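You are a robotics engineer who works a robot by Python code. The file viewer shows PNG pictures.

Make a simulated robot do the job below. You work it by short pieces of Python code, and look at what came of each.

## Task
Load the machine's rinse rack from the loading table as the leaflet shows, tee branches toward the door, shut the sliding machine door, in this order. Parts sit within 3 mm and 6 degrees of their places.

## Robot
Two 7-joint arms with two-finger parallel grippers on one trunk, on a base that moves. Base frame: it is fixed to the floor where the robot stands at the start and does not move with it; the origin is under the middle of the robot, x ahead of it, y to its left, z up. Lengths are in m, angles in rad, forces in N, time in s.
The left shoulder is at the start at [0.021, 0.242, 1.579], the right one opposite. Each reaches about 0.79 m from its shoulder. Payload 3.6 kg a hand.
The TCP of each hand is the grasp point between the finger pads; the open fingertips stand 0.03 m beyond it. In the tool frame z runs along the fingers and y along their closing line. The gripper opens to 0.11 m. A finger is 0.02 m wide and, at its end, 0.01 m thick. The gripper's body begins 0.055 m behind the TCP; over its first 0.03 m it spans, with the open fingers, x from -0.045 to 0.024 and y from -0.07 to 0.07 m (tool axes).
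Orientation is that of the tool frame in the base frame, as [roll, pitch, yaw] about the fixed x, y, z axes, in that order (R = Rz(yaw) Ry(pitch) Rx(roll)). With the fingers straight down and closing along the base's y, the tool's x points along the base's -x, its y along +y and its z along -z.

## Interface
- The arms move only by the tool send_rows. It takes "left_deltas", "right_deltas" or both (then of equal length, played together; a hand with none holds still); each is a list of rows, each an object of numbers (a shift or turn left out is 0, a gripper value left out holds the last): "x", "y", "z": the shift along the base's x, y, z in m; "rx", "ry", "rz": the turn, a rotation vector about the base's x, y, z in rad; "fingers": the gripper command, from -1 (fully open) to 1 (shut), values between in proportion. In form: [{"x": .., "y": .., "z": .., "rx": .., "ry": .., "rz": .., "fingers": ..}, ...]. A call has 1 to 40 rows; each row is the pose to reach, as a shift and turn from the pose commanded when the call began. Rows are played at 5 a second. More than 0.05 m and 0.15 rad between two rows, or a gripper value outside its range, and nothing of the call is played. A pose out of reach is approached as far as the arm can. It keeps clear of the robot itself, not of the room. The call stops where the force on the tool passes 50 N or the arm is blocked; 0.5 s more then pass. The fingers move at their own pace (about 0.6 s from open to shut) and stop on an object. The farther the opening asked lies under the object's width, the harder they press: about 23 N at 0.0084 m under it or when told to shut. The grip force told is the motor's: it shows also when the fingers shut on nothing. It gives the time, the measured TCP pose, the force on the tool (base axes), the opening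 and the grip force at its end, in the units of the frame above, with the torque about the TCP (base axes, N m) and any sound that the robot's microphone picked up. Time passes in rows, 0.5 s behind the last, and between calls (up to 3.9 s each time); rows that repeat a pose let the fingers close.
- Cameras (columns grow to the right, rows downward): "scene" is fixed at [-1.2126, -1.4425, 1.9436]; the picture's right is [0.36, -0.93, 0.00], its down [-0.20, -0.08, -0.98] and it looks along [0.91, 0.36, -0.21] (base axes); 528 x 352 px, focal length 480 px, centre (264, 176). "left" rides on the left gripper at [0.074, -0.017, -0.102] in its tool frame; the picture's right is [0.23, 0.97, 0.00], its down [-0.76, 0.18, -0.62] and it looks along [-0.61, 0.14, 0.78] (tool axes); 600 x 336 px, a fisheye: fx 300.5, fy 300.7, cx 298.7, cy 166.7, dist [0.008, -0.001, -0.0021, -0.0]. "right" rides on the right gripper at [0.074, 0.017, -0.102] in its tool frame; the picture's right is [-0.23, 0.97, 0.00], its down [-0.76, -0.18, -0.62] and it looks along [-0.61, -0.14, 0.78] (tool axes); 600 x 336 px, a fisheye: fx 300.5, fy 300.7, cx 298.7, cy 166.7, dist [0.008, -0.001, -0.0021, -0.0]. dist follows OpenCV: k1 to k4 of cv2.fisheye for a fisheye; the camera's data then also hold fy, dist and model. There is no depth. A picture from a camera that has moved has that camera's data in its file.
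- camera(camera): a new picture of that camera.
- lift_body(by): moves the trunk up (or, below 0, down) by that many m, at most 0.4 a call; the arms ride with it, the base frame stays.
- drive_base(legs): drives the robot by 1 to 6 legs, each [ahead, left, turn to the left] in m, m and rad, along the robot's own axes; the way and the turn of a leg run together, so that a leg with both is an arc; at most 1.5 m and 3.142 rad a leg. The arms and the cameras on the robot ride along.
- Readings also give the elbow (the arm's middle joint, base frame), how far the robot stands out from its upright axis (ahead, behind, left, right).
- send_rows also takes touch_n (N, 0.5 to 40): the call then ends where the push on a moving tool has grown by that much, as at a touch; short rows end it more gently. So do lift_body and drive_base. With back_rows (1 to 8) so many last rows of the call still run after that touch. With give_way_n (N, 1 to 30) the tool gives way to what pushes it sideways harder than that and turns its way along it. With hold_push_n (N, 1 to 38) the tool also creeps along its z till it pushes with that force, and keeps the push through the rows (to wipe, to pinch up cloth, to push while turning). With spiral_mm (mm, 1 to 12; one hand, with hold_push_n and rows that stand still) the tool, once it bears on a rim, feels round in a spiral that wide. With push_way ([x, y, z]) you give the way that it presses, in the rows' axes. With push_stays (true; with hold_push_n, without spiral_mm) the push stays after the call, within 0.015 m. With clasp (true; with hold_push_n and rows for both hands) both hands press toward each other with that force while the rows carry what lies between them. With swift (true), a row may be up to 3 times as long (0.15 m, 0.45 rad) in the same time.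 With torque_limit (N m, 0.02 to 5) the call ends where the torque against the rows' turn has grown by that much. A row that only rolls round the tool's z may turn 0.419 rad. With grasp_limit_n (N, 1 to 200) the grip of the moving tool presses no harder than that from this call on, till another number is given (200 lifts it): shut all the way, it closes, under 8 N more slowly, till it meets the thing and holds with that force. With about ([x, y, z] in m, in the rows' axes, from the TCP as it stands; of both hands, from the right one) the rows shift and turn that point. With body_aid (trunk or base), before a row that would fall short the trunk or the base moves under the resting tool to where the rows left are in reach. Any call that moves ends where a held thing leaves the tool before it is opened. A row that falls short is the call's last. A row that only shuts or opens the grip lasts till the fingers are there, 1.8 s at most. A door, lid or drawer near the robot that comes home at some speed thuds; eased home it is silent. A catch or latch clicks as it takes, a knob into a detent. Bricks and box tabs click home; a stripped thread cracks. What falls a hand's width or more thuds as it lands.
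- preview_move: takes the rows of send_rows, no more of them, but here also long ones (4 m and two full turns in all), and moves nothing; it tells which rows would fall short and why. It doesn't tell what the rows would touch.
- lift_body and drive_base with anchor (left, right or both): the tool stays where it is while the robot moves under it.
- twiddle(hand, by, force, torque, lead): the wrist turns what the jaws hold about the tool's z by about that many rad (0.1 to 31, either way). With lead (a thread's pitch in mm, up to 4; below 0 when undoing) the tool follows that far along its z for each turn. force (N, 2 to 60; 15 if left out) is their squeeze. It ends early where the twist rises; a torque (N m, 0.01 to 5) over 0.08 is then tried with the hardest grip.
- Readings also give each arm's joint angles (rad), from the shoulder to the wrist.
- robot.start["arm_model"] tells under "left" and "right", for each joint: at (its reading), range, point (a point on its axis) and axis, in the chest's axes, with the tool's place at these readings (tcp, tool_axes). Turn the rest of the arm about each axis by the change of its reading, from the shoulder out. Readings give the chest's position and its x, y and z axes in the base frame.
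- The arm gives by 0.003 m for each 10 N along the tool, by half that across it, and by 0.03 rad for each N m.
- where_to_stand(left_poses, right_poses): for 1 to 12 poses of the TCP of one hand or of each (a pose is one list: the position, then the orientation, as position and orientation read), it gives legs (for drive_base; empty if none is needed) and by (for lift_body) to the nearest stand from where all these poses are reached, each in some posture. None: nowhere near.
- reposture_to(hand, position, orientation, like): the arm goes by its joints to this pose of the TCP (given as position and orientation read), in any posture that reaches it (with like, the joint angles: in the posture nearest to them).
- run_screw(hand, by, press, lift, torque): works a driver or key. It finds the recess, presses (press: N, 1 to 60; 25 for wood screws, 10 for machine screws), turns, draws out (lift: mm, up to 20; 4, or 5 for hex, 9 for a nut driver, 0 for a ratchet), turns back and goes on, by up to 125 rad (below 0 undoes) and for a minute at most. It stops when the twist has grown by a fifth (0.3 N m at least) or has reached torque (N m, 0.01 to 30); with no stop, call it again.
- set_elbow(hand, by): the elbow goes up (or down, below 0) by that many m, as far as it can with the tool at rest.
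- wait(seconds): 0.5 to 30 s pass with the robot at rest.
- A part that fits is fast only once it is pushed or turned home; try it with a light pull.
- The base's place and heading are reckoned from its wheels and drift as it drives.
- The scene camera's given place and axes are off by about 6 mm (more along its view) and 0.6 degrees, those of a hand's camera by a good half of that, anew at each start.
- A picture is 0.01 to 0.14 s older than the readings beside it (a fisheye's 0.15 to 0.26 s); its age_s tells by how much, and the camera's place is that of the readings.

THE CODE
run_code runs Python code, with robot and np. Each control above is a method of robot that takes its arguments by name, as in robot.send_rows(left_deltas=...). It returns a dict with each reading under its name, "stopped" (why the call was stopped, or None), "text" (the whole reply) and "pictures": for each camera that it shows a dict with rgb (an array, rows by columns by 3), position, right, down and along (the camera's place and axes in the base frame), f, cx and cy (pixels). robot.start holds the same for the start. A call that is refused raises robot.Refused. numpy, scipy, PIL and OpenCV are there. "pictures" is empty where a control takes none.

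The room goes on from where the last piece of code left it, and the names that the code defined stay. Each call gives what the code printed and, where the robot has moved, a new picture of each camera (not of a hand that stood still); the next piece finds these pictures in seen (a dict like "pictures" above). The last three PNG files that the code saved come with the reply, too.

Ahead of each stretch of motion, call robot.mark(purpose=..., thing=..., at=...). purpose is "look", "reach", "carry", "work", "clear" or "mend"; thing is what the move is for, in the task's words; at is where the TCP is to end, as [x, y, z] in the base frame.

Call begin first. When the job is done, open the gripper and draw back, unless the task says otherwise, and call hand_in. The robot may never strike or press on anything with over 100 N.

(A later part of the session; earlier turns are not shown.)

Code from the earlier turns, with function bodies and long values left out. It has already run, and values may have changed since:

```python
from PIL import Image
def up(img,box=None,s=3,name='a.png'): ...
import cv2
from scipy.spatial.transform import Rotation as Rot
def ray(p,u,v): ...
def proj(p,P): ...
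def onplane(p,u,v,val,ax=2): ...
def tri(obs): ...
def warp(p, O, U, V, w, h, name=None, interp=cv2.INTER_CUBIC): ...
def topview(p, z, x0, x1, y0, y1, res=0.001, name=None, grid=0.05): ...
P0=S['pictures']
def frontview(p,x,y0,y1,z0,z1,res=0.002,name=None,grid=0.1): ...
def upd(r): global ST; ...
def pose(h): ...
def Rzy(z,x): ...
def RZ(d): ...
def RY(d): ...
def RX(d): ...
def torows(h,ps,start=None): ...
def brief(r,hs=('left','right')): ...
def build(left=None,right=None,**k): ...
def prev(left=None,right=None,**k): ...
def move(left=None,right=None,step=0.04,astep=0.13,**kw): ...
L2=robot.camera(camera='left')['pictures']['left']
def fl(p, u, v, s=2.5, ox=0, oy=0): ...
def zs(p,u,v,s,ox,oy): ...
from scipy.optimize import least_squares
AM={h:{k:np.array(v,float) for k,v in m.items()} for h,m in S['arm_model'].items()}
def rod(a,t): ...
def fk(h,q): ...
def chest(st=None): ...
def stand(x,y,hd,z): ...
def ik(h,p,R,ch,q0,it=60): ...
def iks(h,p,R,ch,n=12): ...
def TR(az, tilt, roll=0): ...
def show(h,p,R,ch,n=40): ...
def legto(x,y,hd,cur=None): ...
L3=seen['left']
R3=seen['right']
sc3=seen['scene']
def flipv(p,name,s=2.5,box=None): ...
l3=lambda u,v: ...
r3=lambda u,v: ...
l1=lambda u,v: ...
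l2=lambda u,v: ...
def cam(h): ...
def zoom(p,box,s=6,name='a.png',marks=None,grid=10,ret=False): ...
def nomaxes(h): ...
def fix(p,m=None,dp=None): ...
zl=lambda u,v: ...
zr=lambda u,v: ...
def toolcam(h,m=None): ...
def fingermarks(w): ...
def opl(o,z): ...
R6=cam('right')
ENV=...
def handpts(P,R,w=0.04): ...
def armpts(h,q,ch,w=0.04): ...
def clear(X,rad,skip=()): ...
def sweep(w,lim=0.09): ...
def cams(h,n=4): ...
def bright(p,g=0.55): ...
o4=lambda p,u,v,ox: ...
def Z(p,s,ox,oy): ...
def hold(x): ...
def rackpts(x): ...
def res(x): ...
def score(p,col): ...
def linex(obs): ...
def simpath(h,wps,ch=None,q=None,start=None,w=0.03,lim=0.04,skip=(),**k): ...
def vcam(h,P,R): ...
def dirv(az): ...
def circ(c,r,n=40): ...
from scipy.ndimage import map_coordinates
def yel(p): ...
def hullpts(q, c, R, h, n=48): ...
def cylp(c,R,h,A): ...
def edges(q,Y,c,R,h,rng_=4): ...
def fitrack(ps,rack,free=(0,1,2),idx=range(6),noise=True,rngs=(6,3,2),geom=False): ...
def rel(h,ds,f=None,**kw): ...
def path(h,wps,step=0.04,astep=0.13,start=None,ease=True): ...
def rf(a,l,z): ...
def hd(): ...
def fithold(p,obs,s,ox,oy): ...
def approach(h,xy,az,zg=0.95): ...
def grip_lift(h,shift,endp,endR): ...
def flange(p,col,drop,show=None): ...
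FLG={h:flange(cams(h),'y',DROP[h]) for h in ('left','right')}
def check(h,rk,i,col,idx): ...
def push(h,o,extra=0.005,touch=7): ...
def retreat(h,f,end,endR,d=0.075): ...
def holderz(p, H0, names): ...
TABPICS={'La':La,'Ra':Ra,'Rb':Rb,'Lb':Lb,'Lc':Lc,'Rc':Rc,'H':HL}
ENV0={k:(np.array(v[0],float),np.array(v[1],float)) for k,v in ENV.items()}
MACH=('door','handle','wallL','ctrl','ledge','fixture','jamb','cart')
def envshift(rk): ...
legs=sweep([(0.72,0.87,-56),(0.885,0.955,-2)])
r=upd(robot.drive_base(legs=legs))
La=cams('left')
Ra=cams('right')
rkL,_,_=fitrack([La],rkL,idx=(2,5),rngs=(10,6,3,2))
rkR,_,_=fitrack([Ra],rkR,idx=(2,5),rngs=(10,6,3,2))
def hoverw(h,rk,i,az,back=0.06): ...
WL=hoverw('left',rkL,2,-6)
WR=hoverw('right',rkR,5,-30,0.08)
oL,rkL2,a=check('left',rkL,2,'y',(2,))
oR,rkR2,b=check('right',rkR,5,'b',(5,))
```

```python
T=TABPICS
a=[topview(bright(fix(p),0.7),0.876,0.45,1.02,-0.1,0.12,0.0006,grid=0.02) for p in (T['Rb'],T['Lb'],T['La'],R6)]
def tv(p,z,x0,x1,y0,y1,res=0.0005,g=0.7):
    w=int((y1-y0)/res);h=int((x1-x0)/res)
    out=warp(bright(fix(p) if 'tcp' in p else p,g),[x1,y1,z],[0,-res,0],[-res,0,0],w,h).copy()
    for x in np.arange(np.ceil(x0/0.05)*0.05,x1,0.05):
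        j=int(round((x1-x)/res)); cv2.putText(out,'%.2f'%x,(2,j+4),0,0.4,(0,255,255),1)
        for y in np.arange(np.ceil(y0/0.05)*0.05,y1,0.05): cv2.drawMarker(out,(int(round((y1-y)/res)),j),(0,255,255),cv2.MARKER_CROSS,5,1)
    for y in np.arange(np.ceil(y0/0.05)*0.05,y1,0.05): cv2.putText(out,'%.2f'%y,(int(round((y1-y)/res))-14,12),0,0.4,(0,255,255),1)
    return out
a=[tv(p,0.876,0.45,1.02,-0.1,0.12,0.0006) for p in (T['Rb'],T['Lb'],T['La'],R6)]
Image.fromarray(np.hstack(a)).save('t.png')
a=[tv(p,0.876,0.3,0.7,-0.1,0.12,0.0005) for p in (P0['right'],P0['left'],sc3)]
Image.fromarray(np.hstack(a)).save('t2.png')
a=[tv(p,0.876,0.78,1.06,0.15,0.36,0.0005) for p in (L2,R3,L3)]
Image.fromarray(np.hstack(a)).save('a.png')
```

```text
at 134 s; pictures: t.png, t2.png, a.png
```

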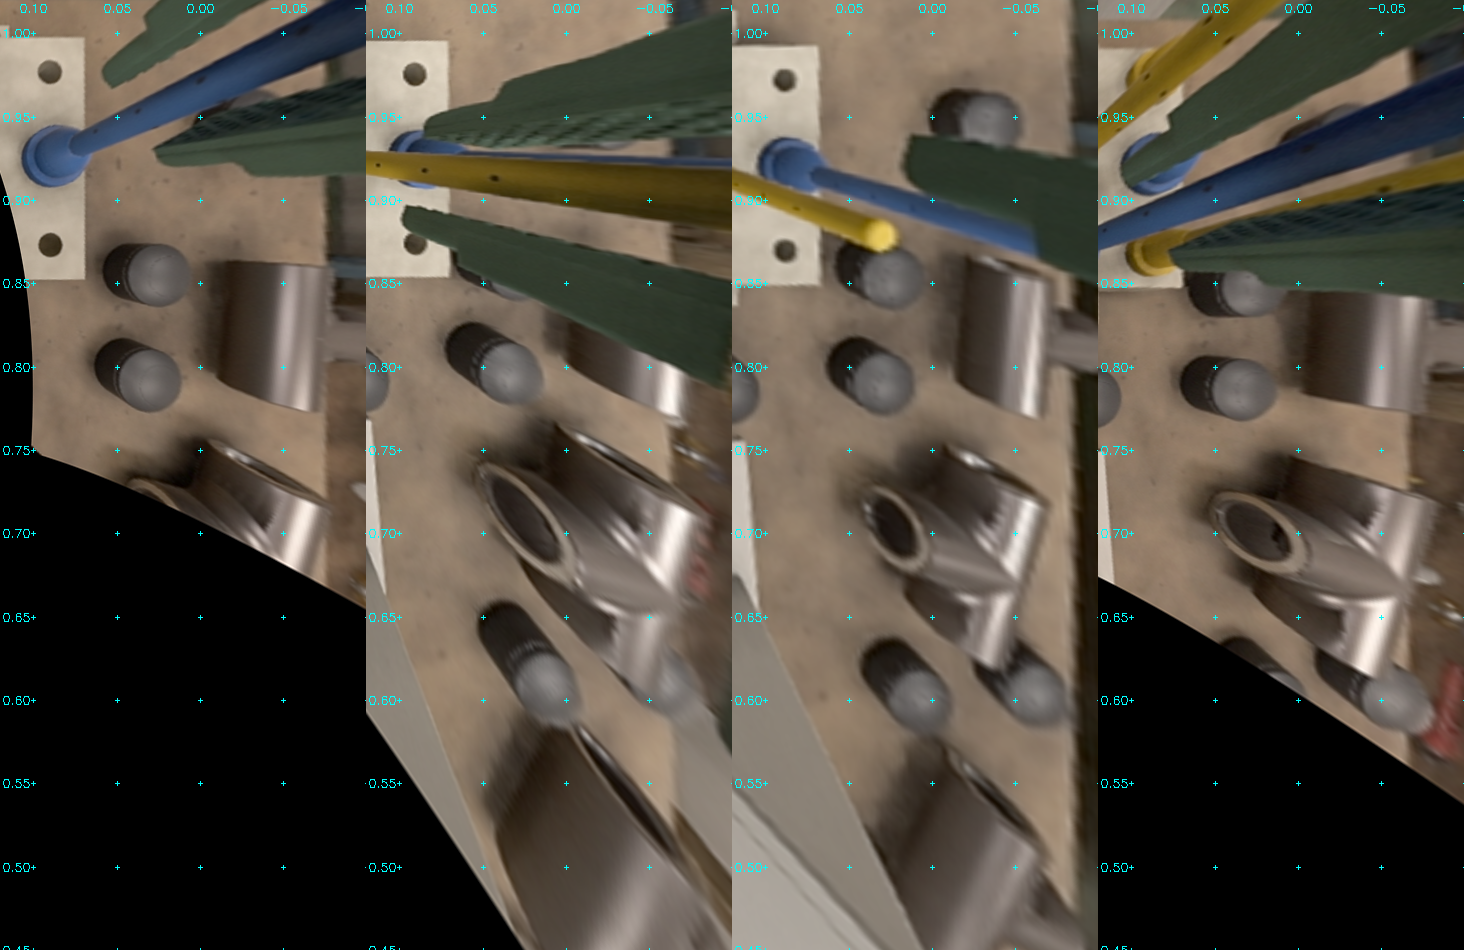

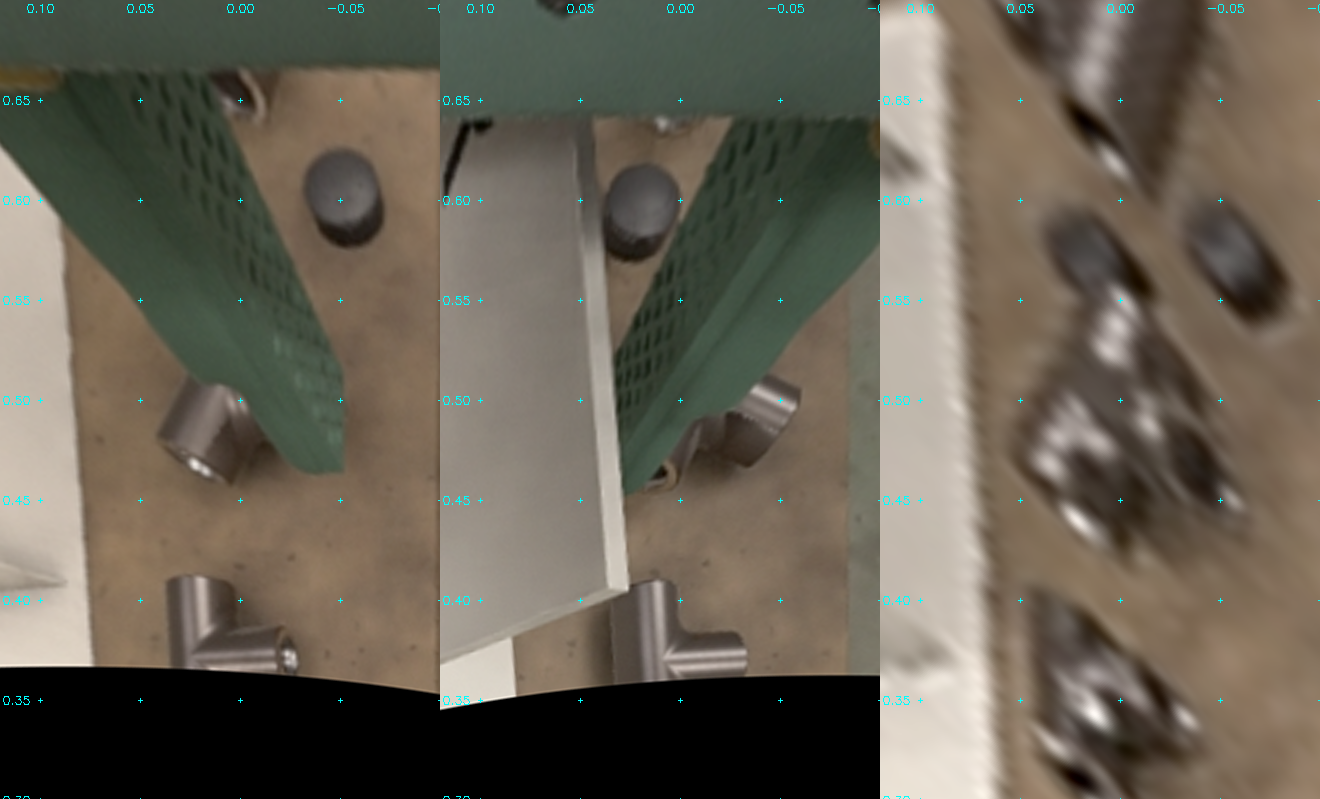

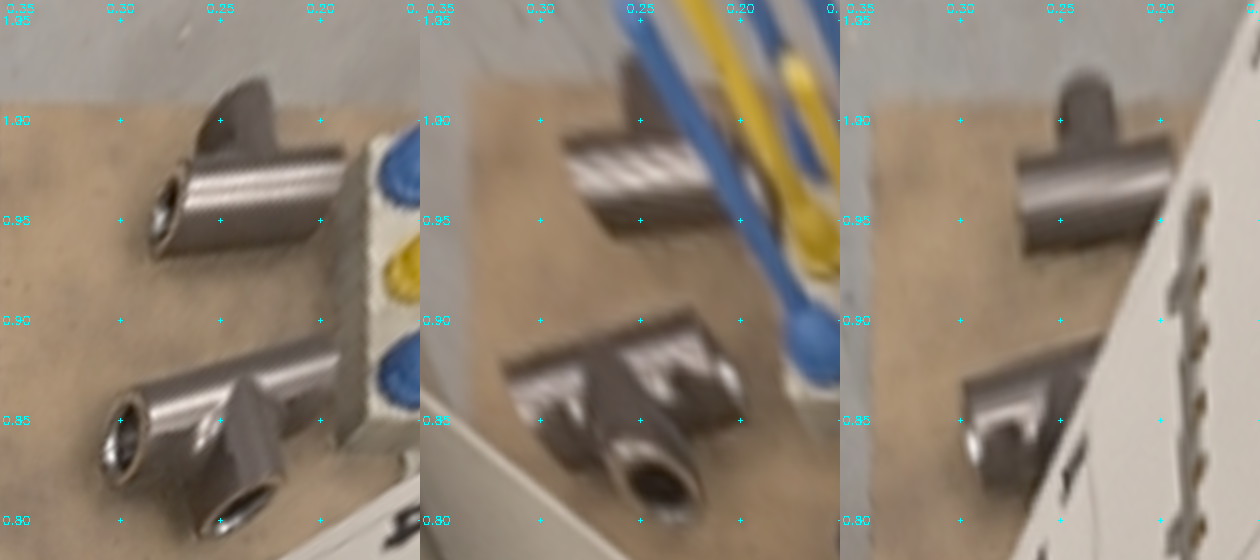

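```python
TEE={'S':dict(r=0.0168,h=0.042,b=0.044,rb=0.0155),'L':dict(r=0.021,h=0.051,b=0.052,rb=0.019)}
def pickR(baz,sy,tilt=0):
    # closing axis along the branch (y_tool = sy*b); tilt>0 leans the hand toward its camera side
    return TR(baz-90*sy,tilt)
def teeframe(c,baz,up=None):
    b=dirv(baz); a=np.array([0,0,1.]) if up is None else np.array(up,float)
    return np.array(c,float),Rot.from_matrix(np.array([b,np.cross(a,b),a]).T)   # x=branch, z=run
def torso(X,rad,ch):
    l=(X-ch[0])@ch[1]; r=np.hypot(l[:,0]/0.155,l[:,1]/0.19); d=(r-1)*0.165-rad
    d[(l[:,2]<-0.52)|(l[:,2]>0.12)]=1; d[:4]=1
    return d
def simq(h,wps,ch,q,start,w=0.05,lim=0.04,skip=('table',),show=True):
    best={};emax=0;qs=[]
    for i,(p,R,f) in enumerate(path(h,wps,start=start)):
        q,e,pts=ik(h,p,R,ch,q); emax=max(emax,e); X,rad=armpts(h,q,ch,w); c=clear(X,rad,skip=skip); t=torso(X,rad,ch); c['torso']=(round(float(t.min()),3),int(t.argmin()))
        c['tablearm']=clear(X[:21],rad[:21])['table']
        for kk,d in c.items():
            if d[0]<best.get(kk,(9,))[0]: best[kk]=(d[0],d[1],i)
        qs.append(q)
    qs=np.array(qs); lo,hi=AM[h]['range'].T; mg=np.minimum(qs-lo,hi-qs).min(0)
    if show: print(h,'n',len(qs),'err',round(emax,4),'q',np.round(q,2),'elb',np.round(pts[3],2),'jm',mg.argmin(),round(mg.min(),2),'q6max',round(qs[:,5].max(),2),{k:v for k,v in best.items() if v[0]<lim})
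    return q,(p,R),emax,best
def handR(beta,sy,tilt=0):
    # right tool with the tee upright, branch at beta+180; tilt as at the pick
    z=dirv(beta+90); y=sy*dirv(beta+180); R=Rot.from_matrix(np.array([np.cross(y,z),y,z]).T)
    return R*RY(-tilt)
print(TR(0,0).inv().apply(TR(0,20).apply([0,0,1])), RY(-20).apply([0,0,1]))
for C_,Hc,beta in (((0.85,0.70,-30),(1.16,0.50,1.08),-60),((0.85,0.70,-30),(1.20,0.55,1.08),-55),((0.82,0.70,-30),(1.19,0.52,1.08),-55),((0.82,0.70,-30),(1.19,0.52,1.08),-70)):
    print('---',C_,Hc,beta); ch=stand(C_[0]+0.01,C_[1],C_[2],1.371); Hc=np.array(Hc)
    for nm,c,baz,sy in (('T5',(0.985,0.228,0.89),6,1),('T6',(0.85,0.248,0.893),197,-1)):
        R=pickR(baz,sy,10); c=np.array(c); p0=c+[0,0.02,0.17]; q,e,_=ik('right',p0,R,ch,[0.5,0.6,-0.7,2.0,1.3,-2.0,1.0])
        simq('right',[(c,R),(c+[0,0,0.1],R),(Hc,handR(beta,sy,10))],ch,q,(p0,R),w=0.09)
    R=TR(beta,25); p0=Hc+[0,0,0.12]-0.04*dirv(beta); q,e,_=ik('left',p0,R,ch,[0.5,0.6,-0.7,2.0,1.3,-2.0,1.0])
    q,st,_,_=simq('left',[(Hc+[0,0,0.045],R)],ch,q,(p0,R))
    for i,az in ((0,18),(2,0),(5,-15)):
        s=rackpts(rkR)[i]; R2=TR(az,25)
        simq('left',[([1.26,max(0.78,s[1]-0.15),1.17],TR(az*0.5-15,25)),(s+[0,0,0.235]-0.06*dirv(az),R2),(s+[0,0,0.235],R2),(s+[0,0,0.11],R2)],ch,q,st)
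```

```text
[-0.342   0.      0.9397] [-0.342   0.      0.9397]
--- (0.85, 0.7, -30) (1.16, 0.5, 1.08) -60
right n 29 err 0.0001 q [-0.01  0.45 -0.65  1.84 -0.82  0.47  0.95] elb [0.71 0.37 1.08] jm 3 0.18 q6max 0.47 {'torso': (0.035, 4, 27)}
right n 26 err 0.0016 q [-0.12  0.26 -0.38  2.06  1.36 -0.84  2.44] elb [0.71 0.43 1.06] jm 3 0.05 q6max -0.84 {'leaf': (0.032, 30, 4), 'torso': (0.007, 4, 25)}
left n 5 err 0.0003 q [ 0.64  0.07 -0.95  2.06  1.41 -2.53  1.66] elb [1.17 0.8  1.13] jm 5 0.21 q6max -2.53 {'torso': (0.039, 4, 3)}
left n 24 err 0.1226 q [-0.25  0.89  0.43  1.7   1.16 -1.67  1.17] elb [1.11 1.13 1.18] jm 3 0.05 q6max -1.67 {'wallL': (0.021, 37, 17), 'fixture': (0.035, 25, 21), 'jamb': (0.001, 38, 17)}
left n 22 err 0.0622 q [-0.01  0.83  0.12  1.82  1.14 -1.75  1.16] elb [1.14 1.09 1.16] jm 3 0.05 q6max -1.75 {}
left n 20 err 0.0601 q [ 0.44  0.53 -0.32  1.69  1.01 -1.91  1.19] elb [1.2  0.96 1.13] jm 3 0.05 q6max -1.91 {'door': (0.01, 30, 13), 'fixture': (0.032, 21, 17)}
--- (0.85, 0.7, -30) (1.2, 0.55, 1.08) -55
right n 29 err 0.0002 q [ 0.16  0.37 -0.83  1.72 -0.74  0.41  0.93] elb [0.77 0.37 1.08] jm 3 0.19 q6max 0.41 {'torso': (0.027, 4, 28)}
right n 25 err 0.0016 q [-0.03  0.09 -0.45  1.94  1.32 -0.93  2.44] elb [0.76 0.46 1.06] jm 3 0.05 q6max -0.93 {'leaf': (0.032, 30, 4), 'torso': (-0.017, 4, 24)}
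left n 5 err 0.0002 q [ 0.62  0.24 -0.87  2.17  1.48 -2.54  1.7 ] elb [1.19 0.85 1.13] jm 3 0.21 q6max -2.54 {}
left n 23 err 0.1136 q [-0.26  0.9   0.43  1.7   1.16 -1.66  1.18] elb [1.11 1.13 1.18] jm 3 0.05 q6max -1.66 {'wallL': (0.021, 37, 16), 'fixture': (0.035, 25, 20), 'jamb': (0.001, 38, 16)}
left n 21 err 0.0625 q [-0.02  0.91  0.05  1.82  1.17 -1.68  1.2 ] elb [1.14 1.1  1.18] jm 3 0.05 q6max -1.68 {}
left n 19 err 0.0605 q [ 0.45  0.55 -0.36  1.69  1.03 -1.89  1.21] elb [1.2  0.96 1.14] jm 3 0.05 q6max -1.89 {'door': (0.01, 30, 12), 'fixture': (0.032, 21, 16)}
--- (0.82, 0.7, -30) (1.19, 0.52, 1.08) -55
right n 29 err 0.0002 q [ 0.26  0.4  -0.86  1.64 -0.61  0.46  0.86] elb [0.76 0.35 1.09] jm 3 0.27 q6max 0.46 {'torso': (0.036, 4, 27)}
right n 25 err 0.0002 q [ 0.03  0.06 -0.37  1.85  1.41 -1.02  2.4 ] elb [0.76 0.45 1.06] jm 3 0.09 q6max -1.02 {'leaf': (0.032, 30, 4), 'torso': (-0.018, 4, 24)}
left n 5 err 0.0002 q [ 0.67  0.18 -0.85  2.03  1.4  -2.44  1.57] elb [1.17 0.83 1.14] jm 5 0.28 q6max -2.44 {}
left n 24 err 0.0683 q [-0.1   0.89  0.35  1.56  1.13 -1.66  1.11] elb [1.1  1.11 1.18] jm 3 0.05 q6max -1.66 {'wallL': (0.021, 37, 17), 'fixture': (0.035, 25, 21), 'jamb': (0.001, 38, 17)}
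left n 21 err 0.0273 q [ 0.12  0.78  0.1   1.69  1.11 -1.77  1.06] elb [1.13 1.06 1.15] jm 3 0.05 q6max -1.77 {}
left n 19 err 0.0249 q [ 0.52  0.53 -0.35  1.56  1.   -1.82  1.12] elb [1.18 0.95 1.15] jm 3 0.05 q6max -1.82 {'door': (0.01, 30, 12), 'fixture': (0.032, 21, 16)}
--- (0.82, 0.7, -30) (1.19, 0.52, 1.08) -70
right n 28 err 0.0003 q [-0.06  0.09 -0.49  1.74 -1.34  0.45  1.2 ] elb [0.73 0.47 1.06] jm 3 0.26 q6max 0.45 {'torso': (-0.019, 4, 27)}
right n 26 err 0.0002 q [-0.11 -0.06 -0.36  1.95  1.02 -0.83  2.5 ] elb [0.73 0.51 1.06] jm 3 0.09 q6max -0.83 {'leaf': (0.032, 30, 4), 'torso': (-0.046, 9, 25)}
left n 5 err 0.0002 q [ 0.64  0.19 -0.78  2.03  1.43 -2.34  1.22] elb [1.16 0.83 1.13] jm 3 0.36 q6max -2.34 {}
left n 24 err 0.0682 q [-0.11  0.92  0.33  1.56  1.15 -1.63  1.13] elb [1.1  1.12 1.19] jm 3 0.05 q6max -1.63 {'wallL': (0.021, 37, 17), 'fixture': (0.035, 25, 21), 'jamb': (0.001, 38, 17)}
left n 22 err 0.0275 q [ 0.11  0.87  0.02  1.69  1.15 -1.69  1.11] elb [1.13 1.08 1.17] jm 3 0.05 q6max -1.69 {}
left n 19 err 0.0252 q [ 0.53  0.56 -0.39  1.56  1.02 -1.81  1.13] elb [1.19 0.95 1.15] jm 3 0.05 q6max -1.81 {'door': (0.01, 30, 12), 'fixture': (0.032, 21, 16)}
at 134 s; pictures: none, as the robot has not moved
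```

```python
def HF(beta,rho): return RZ(beta)*RX(-rho)      # handover frame: branch along -x, run along z
def Rright(F,sy,tilt): return F*handR(0,sy,tilt)
def Rleft(F,az): return F*TR(az,25)
for C_,ah,lf,zz,db,rho in (((0.83,0.72,-25),0.40,0.0,1.12,0,30),((0.83,0.72,-25),0.40,0.0,1.14,-10,30),((0.85,0.72,-15),0.38,0.0,1.14,-5,35)):
    ch=stand(C_[0]+0.005,C_[1],C_[2],1.47); Hc=np.r_[C_[:2],zz]+ah*dirv(C_[2])+lf*dirv(C_[2]+90); F=HF(C_[2]+db,rho); a=F.apply([0,0,1])
    print('---',C_,Hc)
    for nm,c,baz,sy in (('T5',(0.985,0.228,0.89),6,1),('T6',(0.85,0.248,0.893),197,-1)):
        R=pickR(baz,sy,10); c=np.array(c); p0=c+[0,0.02,0.17]; q,e,_=ik('right',p0,R,ch,[0.5,0.6,-0.7,2.0,1.3,-2.0,1.0])
        simq('right',[(c,R),(c+[0,0,0.1],R),(Hc,Rright(F,sy,10))],ch,q,(p0,R),w=0.09)
    for i,az in ((0,20),(2,0),(5,-15)):
        R=Rleft(F,az); p0=Hc+0.11*a; q,e,_=ik('left',p0,R,ch,[0.5,0.6,-0.7,2.0,1.3,-2.0,1.0])
        q,st,_,_=simq('left',[(Hc+0.045*a,R)],ch,q,(p0,R))
        s=rackpts(rkR)[i]; R2=TR(az,25)
        simq('left',[([1.29,max(0.78,s[1]-0.15),1.17],TR(az*0.5-10,25)),(s+[0,0,0.235]-0.06*dirv(az),R2),(s+[0,0,0.235],R2),(s+[0,0,0.11],R2)],ch,q,st)
```

```text
--- (0.83, 0.72, -25) [1.1925 0.551  1.12  ]
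right n 31 err 0.0003 q [ 0.62  0.54 -1.11  1.53  2.22 -0.84 -1.17] elb [0.85 0.29 1.25] jm 3 0.5 q6max -0.29 {}
right n 22 err 0.0001 q [ 0.36  0.23 -0.56  1.66  1.58 -1.59  2.65] elb [0.85 0.39 1.19] jm 3 0.34 q6max -1.09 {'leaf': (0.032, 30, 4), 'torso': (0.023, 4, 21)}
left n 4 err 0.0001 q [ 0.43  0.23 -0.79  2.02  1.01 -1.93  2.04] elb [1.11 0.92 1.2 ] jm 3 0.43 q6max -1.93 {}
left n 23 err 0.0002 q [ 0.18  0.94 -0.28  1.31  0.99 -1.25  1.2 ] elb [1.12 1.13 1.29] jm 3 0.14 q6max -1.25 {'wallL': (0.022, 37, 16), 'fixture': (0.034, 25, 20), 'jamb': (0.002, 38, 16)}
left n 4 err 0.0001 q [ 0.34  0.27 -0.72  2.05  0.95 -1.71  1.54] elb [1.1  0.94 1.19] jm 3 0.39 q6max -1.71 {}
left n 19 err 0.0001 q [ 0.29  0.72 -0.32  1.41  0.91 -1.37  1.  ] elb [1.13 1.07 1.25] jm 3 0.27 q6max -1.37 {}
left n 4 err 0.0001 q [ 0.28  0.27 -0.65  2.05  0.99 -1.58  1.15] elb [1.08 0.95 1.18] jm 3 0.4 q6max -1.58 {}
left n 17 err 0.0001 q [ 0.61  0.39 -0.6   1.19  0.79 -1.4   0.97] elb [1.17 0.95 1.24] jm 3 0.27 q6max -1.4 {'door': (0.01, 30, 10), 'fixture': (0.032, 21, 14)}
--- (0.83, 0.72, -25) [1.1925 0.551  1.14  ]
right n 30 err 0.0002 q [ 1.37  0.54 -2.22  1.71  1.01  0.4  -0.01] elb [0.94 0.25 1.4 ] jm 2 0.35 q6max 0.4 {}
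right n 23 err 0.0001 q [ 0.31  0.23 -0.54  1.81  1.42 -1.54  2.84] elb [0.83 0.39 1.18] jm 6 0.16 q6max -1.09 {'leaf': (0.032, 30, 4), 'torso': (0.019, 4, 22)}
left n 4 err 0.0001 q [ 0.48  0.24 -0.75  2.01  1.17 -1.96  1.89] elb [1.13 0.91 1.21] jm 3 0.45 q6max -1.96 {}
left n 23 err 0.0002 q [ 0.17  0.93 -0.26  1.31  0.98 -1.26  1.19] elb [1.11 1.13 1.28] jm 3 0.14 q6max -1.26 {'wallL': (0.022, 37, 16), 'fixture': (0.034, 25, 20), 'jamb': (0.002, 38, 16)}
left n 4 err 0.0001 q [ 0.39  0.26 -0.66  2.03  1.15 -1.78  1.39] elb [1.11 0.93 1.19] jm 3 0.43 q6max -1.78 {}
left n 19 err 0.0001 q [ 0.29  0.73 -0.32  1.41  0.91 -1.37  1.  ] elb [1.13 1.07 1.25] jm 3 0.27 q6max -1.37 {}
left n 4 err 0.0001 q [ 0.35  0.27 -0.59  2.02  1.21 -1.68  1.01] elb [1.1  0.94 1.19] jm 3 0.45 q6max -1.68 {'handle': (0.038, 19, 0)}
left n 17 err 0.0001 q [ 0.61  0.39 -0.61  1.19  0.79 -1.4   0.97] elb [1.17 0.95 1.24] jm 3 0.27 q6max -1.4 {'door': (0.01, 30, 10), 'fixture': (0.032, 21, 14)}
--- (0.85, 0.72, -15) [1.2171 0.6216 1.14  ]
right n 32 err 0.0002 q [ 0.88  0.68 -1.49  1.77  2.03 -0.44 -0.96] elb [0.96 0.26 1.3 ] jm 3 0.32 q6max -0.18 {}
right n 24 err 0.0002 q [ 0.37  0.29 -0.65  1.85  1.46 -1.6   2.92] elb [0.92 0.38 1.19] jm 6 0.08 q6max -0.82 {'leaf': (0.032, 30, 4), 'torso': (0.03, 4, 23)}
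left n 4 err 0.0002 q [ 0.39  0.28 -0.73  2.12  1.11 -1.9   1.97] elb [1.09 0.98 1.19] jm 3 0.34 q6max -1.9 {}
left n 21 err 0.0001 q [ 0.42  0.75 -0.41  1.23  0.91 -1.33  1.12] elb [1.11 1.11 1.26] jm 3 0.21 q6max -1.33 {'wallL': (0.022, 37, 14), 'fixture': (0.034, 25, 18), 'jamb': (0.002, 38, 14)}
left n 4 err 0.0002 q [ 0.29  0.29 -0.64  2.13  1.07 -1.69  1.44] elb [1.06 0.99 1.18] jm 3 0.32 q6max -1.69 {}
left n 18 err 0.0001 q [ 0.48  0.57 -0.5   1.31  0.86 -1.39  0.95] elb [1.12 1.06 1.24] jm 3 0.34 q6max -1.39 {}
left n 4 err 0.0001 q [ 0.23  0.29 -0.57  2.12  1.13 -1.58  1.05] elb [1.05 1.   1.18] jm 3 0.34 q6max -1.58 {}
left n 17 err 0.0002 q [ 0.73  0.21 -0.74  1.03  0.76 -1.34  0.91] elb [1.16 0.93 1.25] jm 3 0.34 q6max -1.34 {'door': (0.01, 30, 10), 'fixture': (0.032, 21, 14)}
at 134 s; pictures: none, as the robot has not moved
```

```python
P,R=pose('right'); z=R.apply([0,0,1])
WL=retreat('left',0.5,[1.33,0.96,1.10],TR(-5,25))+[(rf(0.385,0.08,1.145),HF(hd(),30)*TR(0,25),-0.25)]
WR=[(P,R,0.5),(P,R,0.5),(P-0.075*z,R,0.5,0.03),([1.31,0.775,1.09],TR(-30,22),0.0),(rf(0.24,-0.37,1.03),TR(hd()-48,5),-1)]
simpath('left',WL);simpath('right',WR);prev(WL,WR);
```

```text
left err 0.0001 q [ 0.36  0.23 -0.45  2.32  1.35 -2.24  1.73] elb [1.04 1.25 1.09] {'fixture': (0.039, 21, 0)}
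right err 0.0003 q [-0.24  1.52 -0.36  2.38  1.36 -1.41  2.19] elb [0.92 0.4  1.34] {'door': (0.019, 29, 2), 'fixture': (0.031, 21, 0)}
every row is in reach
at 134 s; pictures: scene
```

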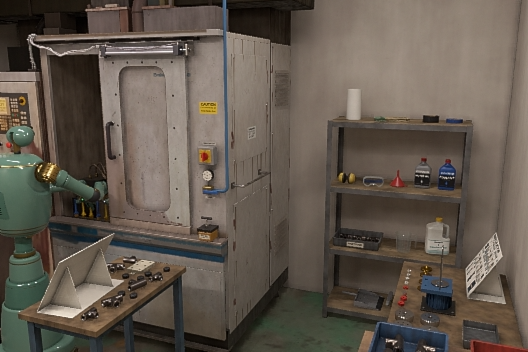

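```python
WR=WR[:-1]+[(rf(0.26,-0.36,0.985),TR(hd()-48,5),-1)]
simpath('right',WR)
robot.mark(purpose='clear',thing='last two lances',at=list(rf(0.26,-0.36,0.985)))
move(WL,WR)
robot.mark(purpose='reach',thing='large tee',at=[0.85,0.25,0.893])
r=upd(robot.lift_body(by=0.10)); brief(r)
legs=sweep([(0.83,0.72,-25)])
```

```text
right err 0.0001 q [-0.1   1.25 -0.47  2.24  1.31 -1.59  2.14] elb [0.91 0.42 1.26] {'door': (0.019, 29, 2), 'fixture': (0.031, 21, 0)}
t 138.3 stopped: None base [0.881, 0.9533, -0.017] chest [0.8908, 0.9536, 1.3721]
  left [1.2673, 1.0261, 1.1464] [-2.579, 0.378, -2.935] F [0.2, 0.1, 0.1] M [0.01, 0.05, -0.02] open 0.0689 0.0 q [0.377, 0.25, -0.457, 2.313, 1.354, -2.215, 1.733] elb [1.0408, 1.2573, 1.0883]
  right [1.1324, 0.5876, 0.9847] [-3.141, 0.088, 2.287] F [0.1, 0.2, 0.1] M [-0.01, 0.01, -0.02] open 0.1102 0.1 q [0.084, 1.332, -0.702, 2.25, 1.297, -1.51, 2.178] elb [0.9287, 0.4146, 1.2774]
  | left joints allow a turn about the tool's z of: [4.887, -1.396]
  | right joints allow a turn about the tool's z of: [0.873, -5.236]
t 140.1 stopped: None base [0.881, 0.9533, -0.017] chest [0.8823, 0.9548, 1.4714]
  left [1.268, 1.027, 1.2459] [-2.574, 0.382, -2.93] F [-0.2, 0.5, -0.5] M [-0.01, 0.0, -0.02] open 0.0689 0.1 q [0.693, 0.639, -0.873, 2.286, 1.299, -1.703, 1.862] elb [1.0934, 1.3616, 1.2774]
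  right [1.1335, 0.5878, 1.0847] [-3.139, 0.088, 2.288] F [0.0, -0.6, -0.1] M [0.02, -0.02, 0.0] open 0.1102 0.0 q [0.148, 1.323, -0.771, 2.225, 1.318, -1.517, 2.173] elb [0.9316, 0.4151, 1.3741]
{'L:door': (0.088, 37), 'L:handle': (0.042, 29), 'L:ctrl': (0.069, 37), 'L:jamb': (0.081, 37)}
at 140 s; pictures: scene, right, left
```

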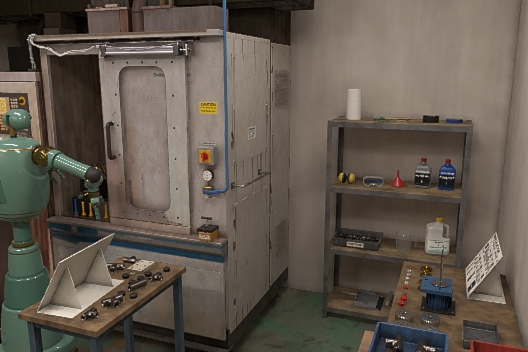

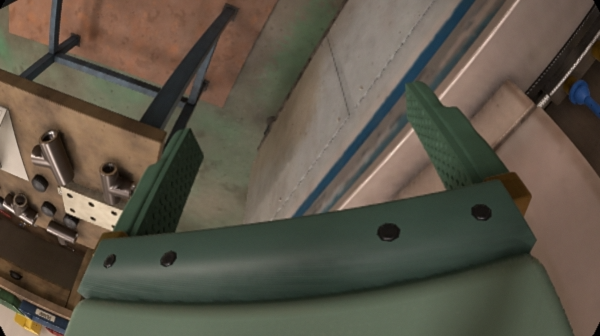

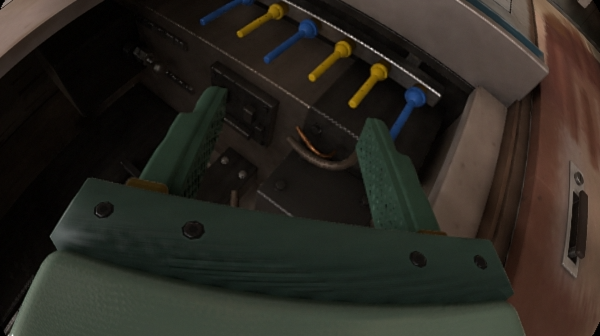

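```python
legs=sweep([(0.82,0.72,-25)])
r=upd(robot.drive_base(legs=legs)); brief(r)
Ra=cams('right');La=cams('left')
Image.fromarray(tv(Ra,0.879,0.74,1.06,0.05,0.34,0.0004)).save('a.png')
```

```text
{'L:handle': (0.049, 29), 'L:ctrl': (0.069, 37), 'L:jamb': (0.081, 37)}
t 143.1 stopped: None base [0.8154, 0.7201, -0.431] chest [0.8207, 0.7186, 1.4705]
  left [1.2014, 0.6279, 1.2465] [-2.572, 0.382, 2.937] F [0.2, 0.0, 0.3] M [0.0, 0.01, -0.03] open 0.0689 0.0 q [0.693, 0.641, -0.869, 2.286, 1.3, -1.703, 1.861] elb [1.1744, 1.0051, 1.2768]
  right [0.9032, 0.2802, 1.0863] [-3.138, 0.091, 1.874] F [-0.5, 0.5, -0.5] M [-0.01, -0.02, 0.0] open 0.1102 0.0 q [0.152, 1.319, -0.773, 2.227, 1.319, -1.527, 2.18] elb [0.6436, 0.2045, 1.3743]
at 143 s; pictures: scene, right, left, a.png
```

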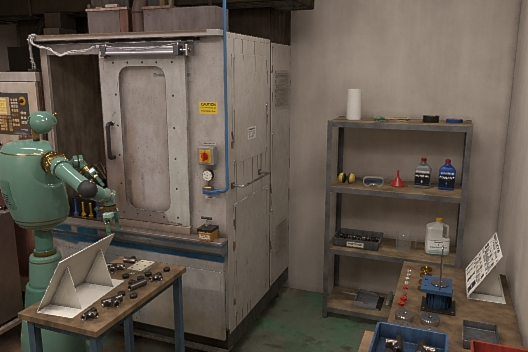

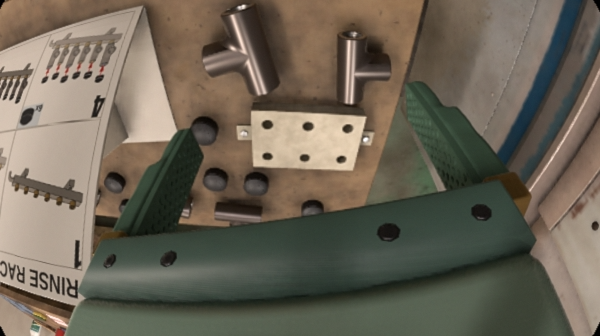

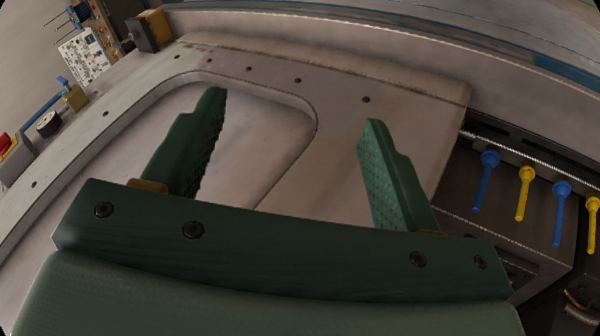

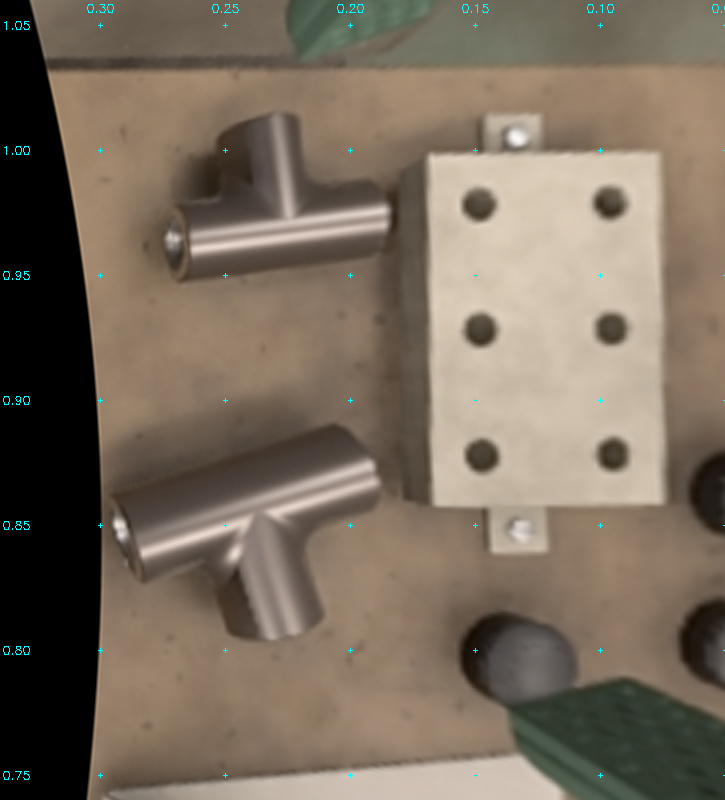

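```python
def teeparts(c,Rt,d):
    # (centre of one end, frame with z out of that end, radius, length)
    M=Rt.as_matrix(); b,cc,a=M.T
    return [(c+a*d['h'],M,d['r'],2*d['h']),(c+b*d['b'],np.array([cc,a,b]).T,d['rb'],d['b'])]
def cyl3(part,A):
    e,M,R,Ln=part; return e+np.c_[R*np.cos(A[:,0]),R*np.sin(A[:,0]),-Ln*A[:,1]]@M.T
def cylsil(q,part):
    e,M,R,Ln=part; l=M.T@(q['position']-e); a0=np.arctan2(l[1],l[0]); t=np.arccos(min(0.999,R/np.hypot(l[0],l[1])))
    near=lambda lev,rev:[(a,lev) for a in (a0+np.linspace(-t,t,11))[::rev]]; far=lambda lev,rev:[(a,lev) for a in (a0+np.linspace(t,2*np.pi-t,11))[::rev]]
    e1=far(1.0,-1) if l[2]<-Ln else near(1.0,1); e0=far(0.0,1) if l[2]>0 else near(0.0,-1); ls=np.linspace(0,1,16)[1:-1]
    return np.array(e1+[(a0+t,v) for v in ls[::-1]]+e0+[(a0-t,v) for v in ls])
def teesil(q,c,Rt,d):
    ps=teeparts(c,Rt,d); As=[cylsil(q,p) for p in ps]; uv=[proj(q,cyl3(p,A)) for p,A in zip(ps,As)]; out=[]
    for k in (0,1):
        t=np.roll(uv[k],-1,0)-np.roll(uv[k],1,0); n=np.c_[t[:,1],-t[:,0]]; n/=np.linalg.norm(n,axis=1,keepdims=True)+1e-9; n*=np.sign(((uv[k]-uv[k].mean(0))*n).sum(1))[:,None]
        oth=uv[1-k].astype(np.float32)
        for A,u,nn in zip(As[k],uv[k],n):
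            if cv2.pointPolygonTest(oth,(float(u[0]),float(u[1])),True)<-2.0: out.append((k,A,u,nn))
    return out
def teemarks(q,c,Rt,d):
    M=[]
    for k,p in enumerate(teeparts(c,Rt,d)):
        A=cylsil(q,p); M.append(cyl3(p,np.vstack([A,A[:1]])))
    return M
def chroma(p):
    a=cv2.GaussianBlur(p.get('f32',p['rgb']).astype(np.float32),(0,0),0.6); return (a[...,0]+2*a[...,1]-3*a[...,2])/(a.sum(-1)+10)
def flat(x,d,zt=0.8598):
    b=dirv(np.degrees(x[2])); return np.array([x[0],x[1],zt+d['r']]),Rot.from_matrix(np.array([b,[0,0,-1],np.cross(b,[0,0,-1])]).T)
def fittee(p,x0,kind,dims=False,rngs=(7,4,3,2),zt=0.8598):
    q=fix(p) if 'tcp' in p else p; Y=chroma(p); d=dict(TEE[kind]); x=np.array([x0[0],x0[1],np.radians(x0[2])]); keys=('r','h','b','rb')
    for rg in rngs:
        s=np.arange(-rg-1.5,rg+1.51,0.25); E=[]
        for k,A,u,nn in teesil(q,*flat(x,d,zt),d):
            xy=u+s[:,None]*nn
            if xy.min()<0 or xy[:,0].max()>599 or xy[:,1].max()>335: continue
            v=map_coordinates(Y,[xy[:,1],xy[:,0]],order=1); g=v[8:]-v[:-8]; i=np.argmax(g)
            if g[i]<0.03 or i in (0,len(g)-1): continue
            E.append((k,A,u+s[4+i]*nn,nn))
        def un(y): return y[:3],(dict(zip(keys,y[3:])) if dims else d)
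        def f(y):
            xx,dd=un(y); ps=teeparts(*flat(xx,dd,zt),dd)
            return np.r_[[(proj(q,cyl3(ps[k],A[None]))[0]-u)@nn for k,A,u,nn in E],(y[3:]-[d[k] for k in keys])/0.01]
        so=least_squares(f,np.r_[x,[d[k] for k in keys]],x_scale=[1e-3,1e-3,0.02]+[1e-3]*4,loss='soft_l1',f_scale=0.5); x,d=un(so.x)
    print(kind,x[:2],round(np.degrees(x[2]),1),{k:round(float(v),4) for k,v in d.items()},len(E),np.median(np.abs(so.fun)).round(2))
    return x,d
x6,d6=fittee(Ra,(0.858,0.24,197),'L',True); x5,d5=fittee(Ra,(0.968,0.228,5),'S',True)
q=fix(Ra); zoom(q,(190,0,410,120),6,'a.png',marks=teemarks(q,*flat(x6,d6),d6)+teemarks(q,*flat(x5,d5),d5))
Image.fromarray((np.clip(chroma(Ra)*600,0,255)).astype(np.uint8)[0:120,190:410]).resize((880,480)).save('l.png')
```

```text
L [0.8573 0.2396] 196.6 {'r': 0.0171, 'h': 0.045, 'b': 0.0502, 'rb': 0.0113} 61 0.39
S [0.9735 0.2269] 2.8 {'r': 0.0111, 'h': 0.0418, 'b': 0.0399, 'rb': 0.0085} 61 0.49
at 143 s; pictures: a.png, l.png
```

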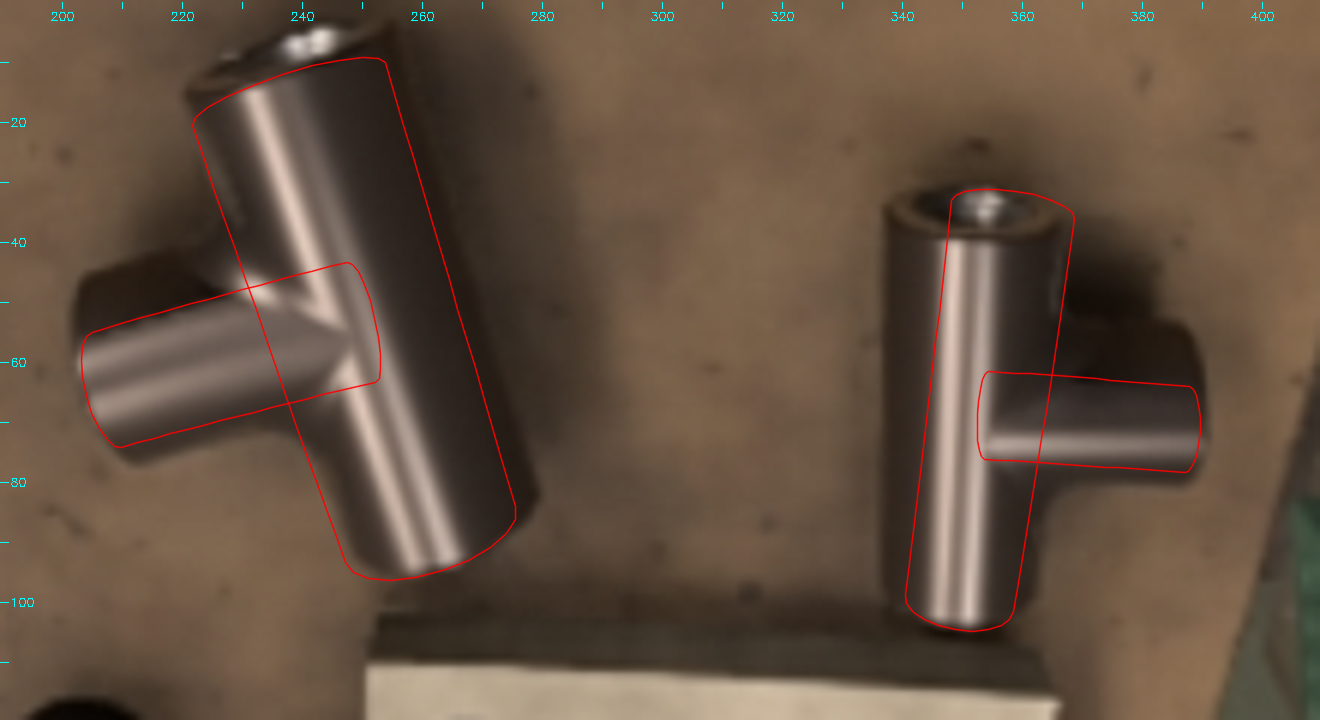

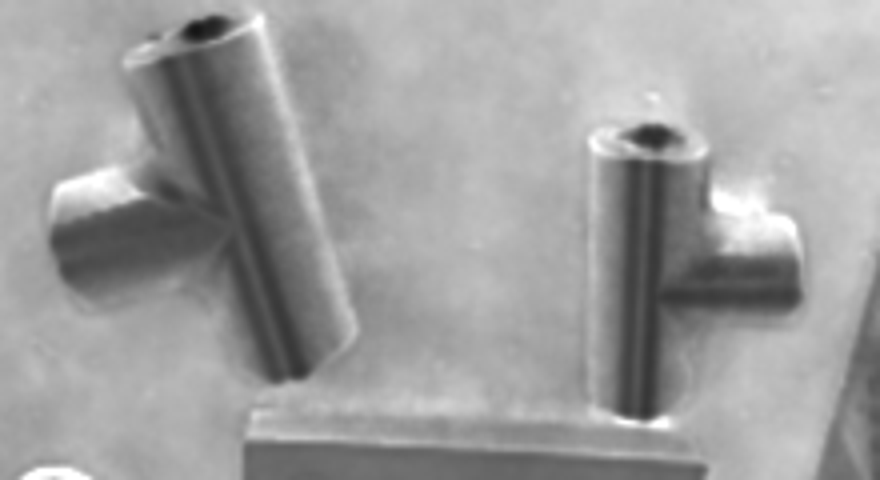

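```python
def outline_d(q,c,Rt,d,uv):
    polys=[proj(q,M[:-1]).astype(np.float32) for M in teemarks(q,c,Rt,d)]
    out=[]
    for u in uv:
        ds=[]
        for pl in polys:
            a=pl.astype(float); b=np.roll(a,-1,0); t=np.clip(((u-a)*(b-a)).sum(1)/(((b-a)**2).sum(1)+1e-12),0,1); dd=np.linalg.norm(a+t[:,None]*(b-a)-u,axis=1).min()
            ds.append(dd if cv2.pointPolygonTest(pl,(float(u[0]),float(u[1])),False)>=0 else -dd)
        out.append(max(ds))
    return np.array(out)
def fitpts(p,x0,kind,pts,s,ox,oy,dims=False,zt=0.8598):
    q=fix(p) if 'tcp' in p else p; uv=np.array([zs(0,u,v,s,ox,oy)[1:] for u,v in pts]); keys=('r','h','b','rb'); d0=TEE[kind]
    def un(y): return np.r_[y[:2],np.radians(y[2])],(dict(zip(keys,y[3:])) if dims else d0)
    def f(y):
        x,d=un(y); return np.r_[outline_d(q,*flat(x,d,zt),d,uv),(y[3:]-[d0[k] for k in keys])/0.01]
    so=least_squares(f,np.r_[x0,[d0[k] for k in keys]],x_scale=[1e-3,1e-3,1]+[1e-3]*4,diff_step=None,jac=lambda y:np.array([(f(y+e)-f(y-e))/2/e.sum() for e in np.diag([1e-4,1e-4,0.1]+[1e-4]*4)]).T); x,d=un(so.x)
    print(kind,so.x[:3],{k:round(float(v),4) for k,v in d.items()},np.round(so.fun[:len(uv)],1)); return x,d
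x6,d6=fitpts(Ra,(0.858,0.24,197),'L',[(186,95),(395,25),(280,22),(540,490),(470,255),(505,535),(440,568),(370,568),(325,500),(305,440),(205,170),(85,275),(72,320),(100,430),(137,465),(200,440),(150,255)],6,190,0,True)
x5,d5=fitpts(Ra,(0.968,0.228,5),'S',[(885,210),(1072,215),(975,186),(887,400),(893,580),(1067,300),(1038,560),(960,631),(1100,315),(1180,322),(1208,400),(1195,480),(1120,490)],6,190,0,True)
q=fix(Ra); zoom(q,(190,0,410,120),6,'a.png',marks=teemarks(q,*flat(x6,d6),d6)+teemarks(q,*flat(x5,d5),d5))
```

```text
L [  0.8585   0.246  197.6396] {'r': 0.0189, 'h': 0.048, 'b': 0.0495, 'rb': 0.0181} [ 1.   0.2 -0.7 -0.1 -0.4  0.7 -0.1  0.3 -0.7 -0.3 -0.3  0.2  0.5 -0.1 -1.   0.2  0.5]
S [0.9697 0.2301 7.7864] {'r': 0.0157, 'h': 0.0393, 'b': 0.0406, 'rb': 0.0164} [-0.7 -0.7  0.5 -0.2  1.2 -0.6  1.4 -0.5 -0.7  0.3 -0.2  0.3  0.3]
at 143 s; pictures: a.png
```

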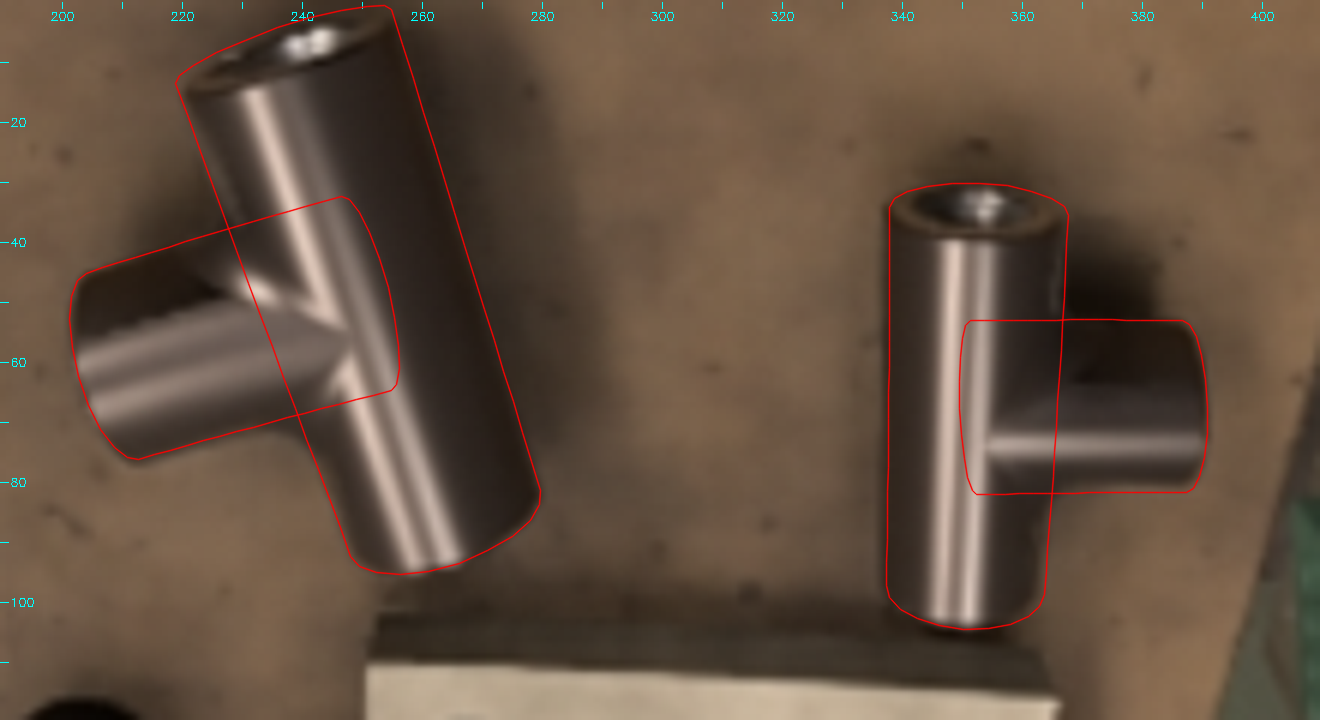

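```python
TEE={'S':dict(r=0.016,h=0.040,b=0.040,rb=0.016),'L':dict(r=0.019,h=0.048,b=0.0485,rb=0.019)}
def fo(w): return float(1-2*w/0.11)
def teegrasp(x,kind,tilt=0):
    d=TEE[kind]; baz=np.degrees(x[2]); R=pickR(baz,-1,tilt); z=R.apply([0,0,1])
    c=np.r_[x[:2],0.8598+d['r']]+dirv(baz)*(d['b']-d['r'])/2
    tip=(d['r']-0.004-0.01*abs(np.sin(np.radians(tilt))))/np.cos(np.radians(tilt))   # how far the tips pass the axis
    return c-z*(0.03-tip),R,z,fo(d['b']+d['r']+0.022)
g,R,z,f=teegrasp(x6,'L'); W=[(g-0.075*z,R,f),(g,R,f,0.022)]
simpath('right',W,w=0.09,skip=('table',))
robot.mark(purpose='reach',thing='large tee',at=list(g))
move(right=W)
Rb=cams('right'); q=fix(Rb); zoom(q,(150,0,450,220),4,'a.png',marks=teemarks(q,*flat(x6,TEE['L']),TEE['L']))
```

```text
right err 0.0002 q [ 0.    1.04 -0.87  1.54  1.11 -0.95  1.59] elb [0.65 0.25 1.29] {'leaf': (0.028, 30, 6)}
t 145.3 stopped: None base [0.8154, 0.7201, -0.431] chest [0.8203, 0.7181, 1.4705]
  right [0.8438, 0.2409, 0.8957] [-3.142, 0.001, 1.877] F [0.5, -0.1, -0.5] M [-0.01, -0.03, 0.01] open 0.09 0.1 q [0.003, 1.047, -0.871, 1.548, 1.105, -0.965, 1.604] elb [0.6436, 0.2478, 1.2919]
  | right joints allow a turn about the tool's z of: [2.269, -4.887]
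at 145 s; pictures: scene, right, a.png
```

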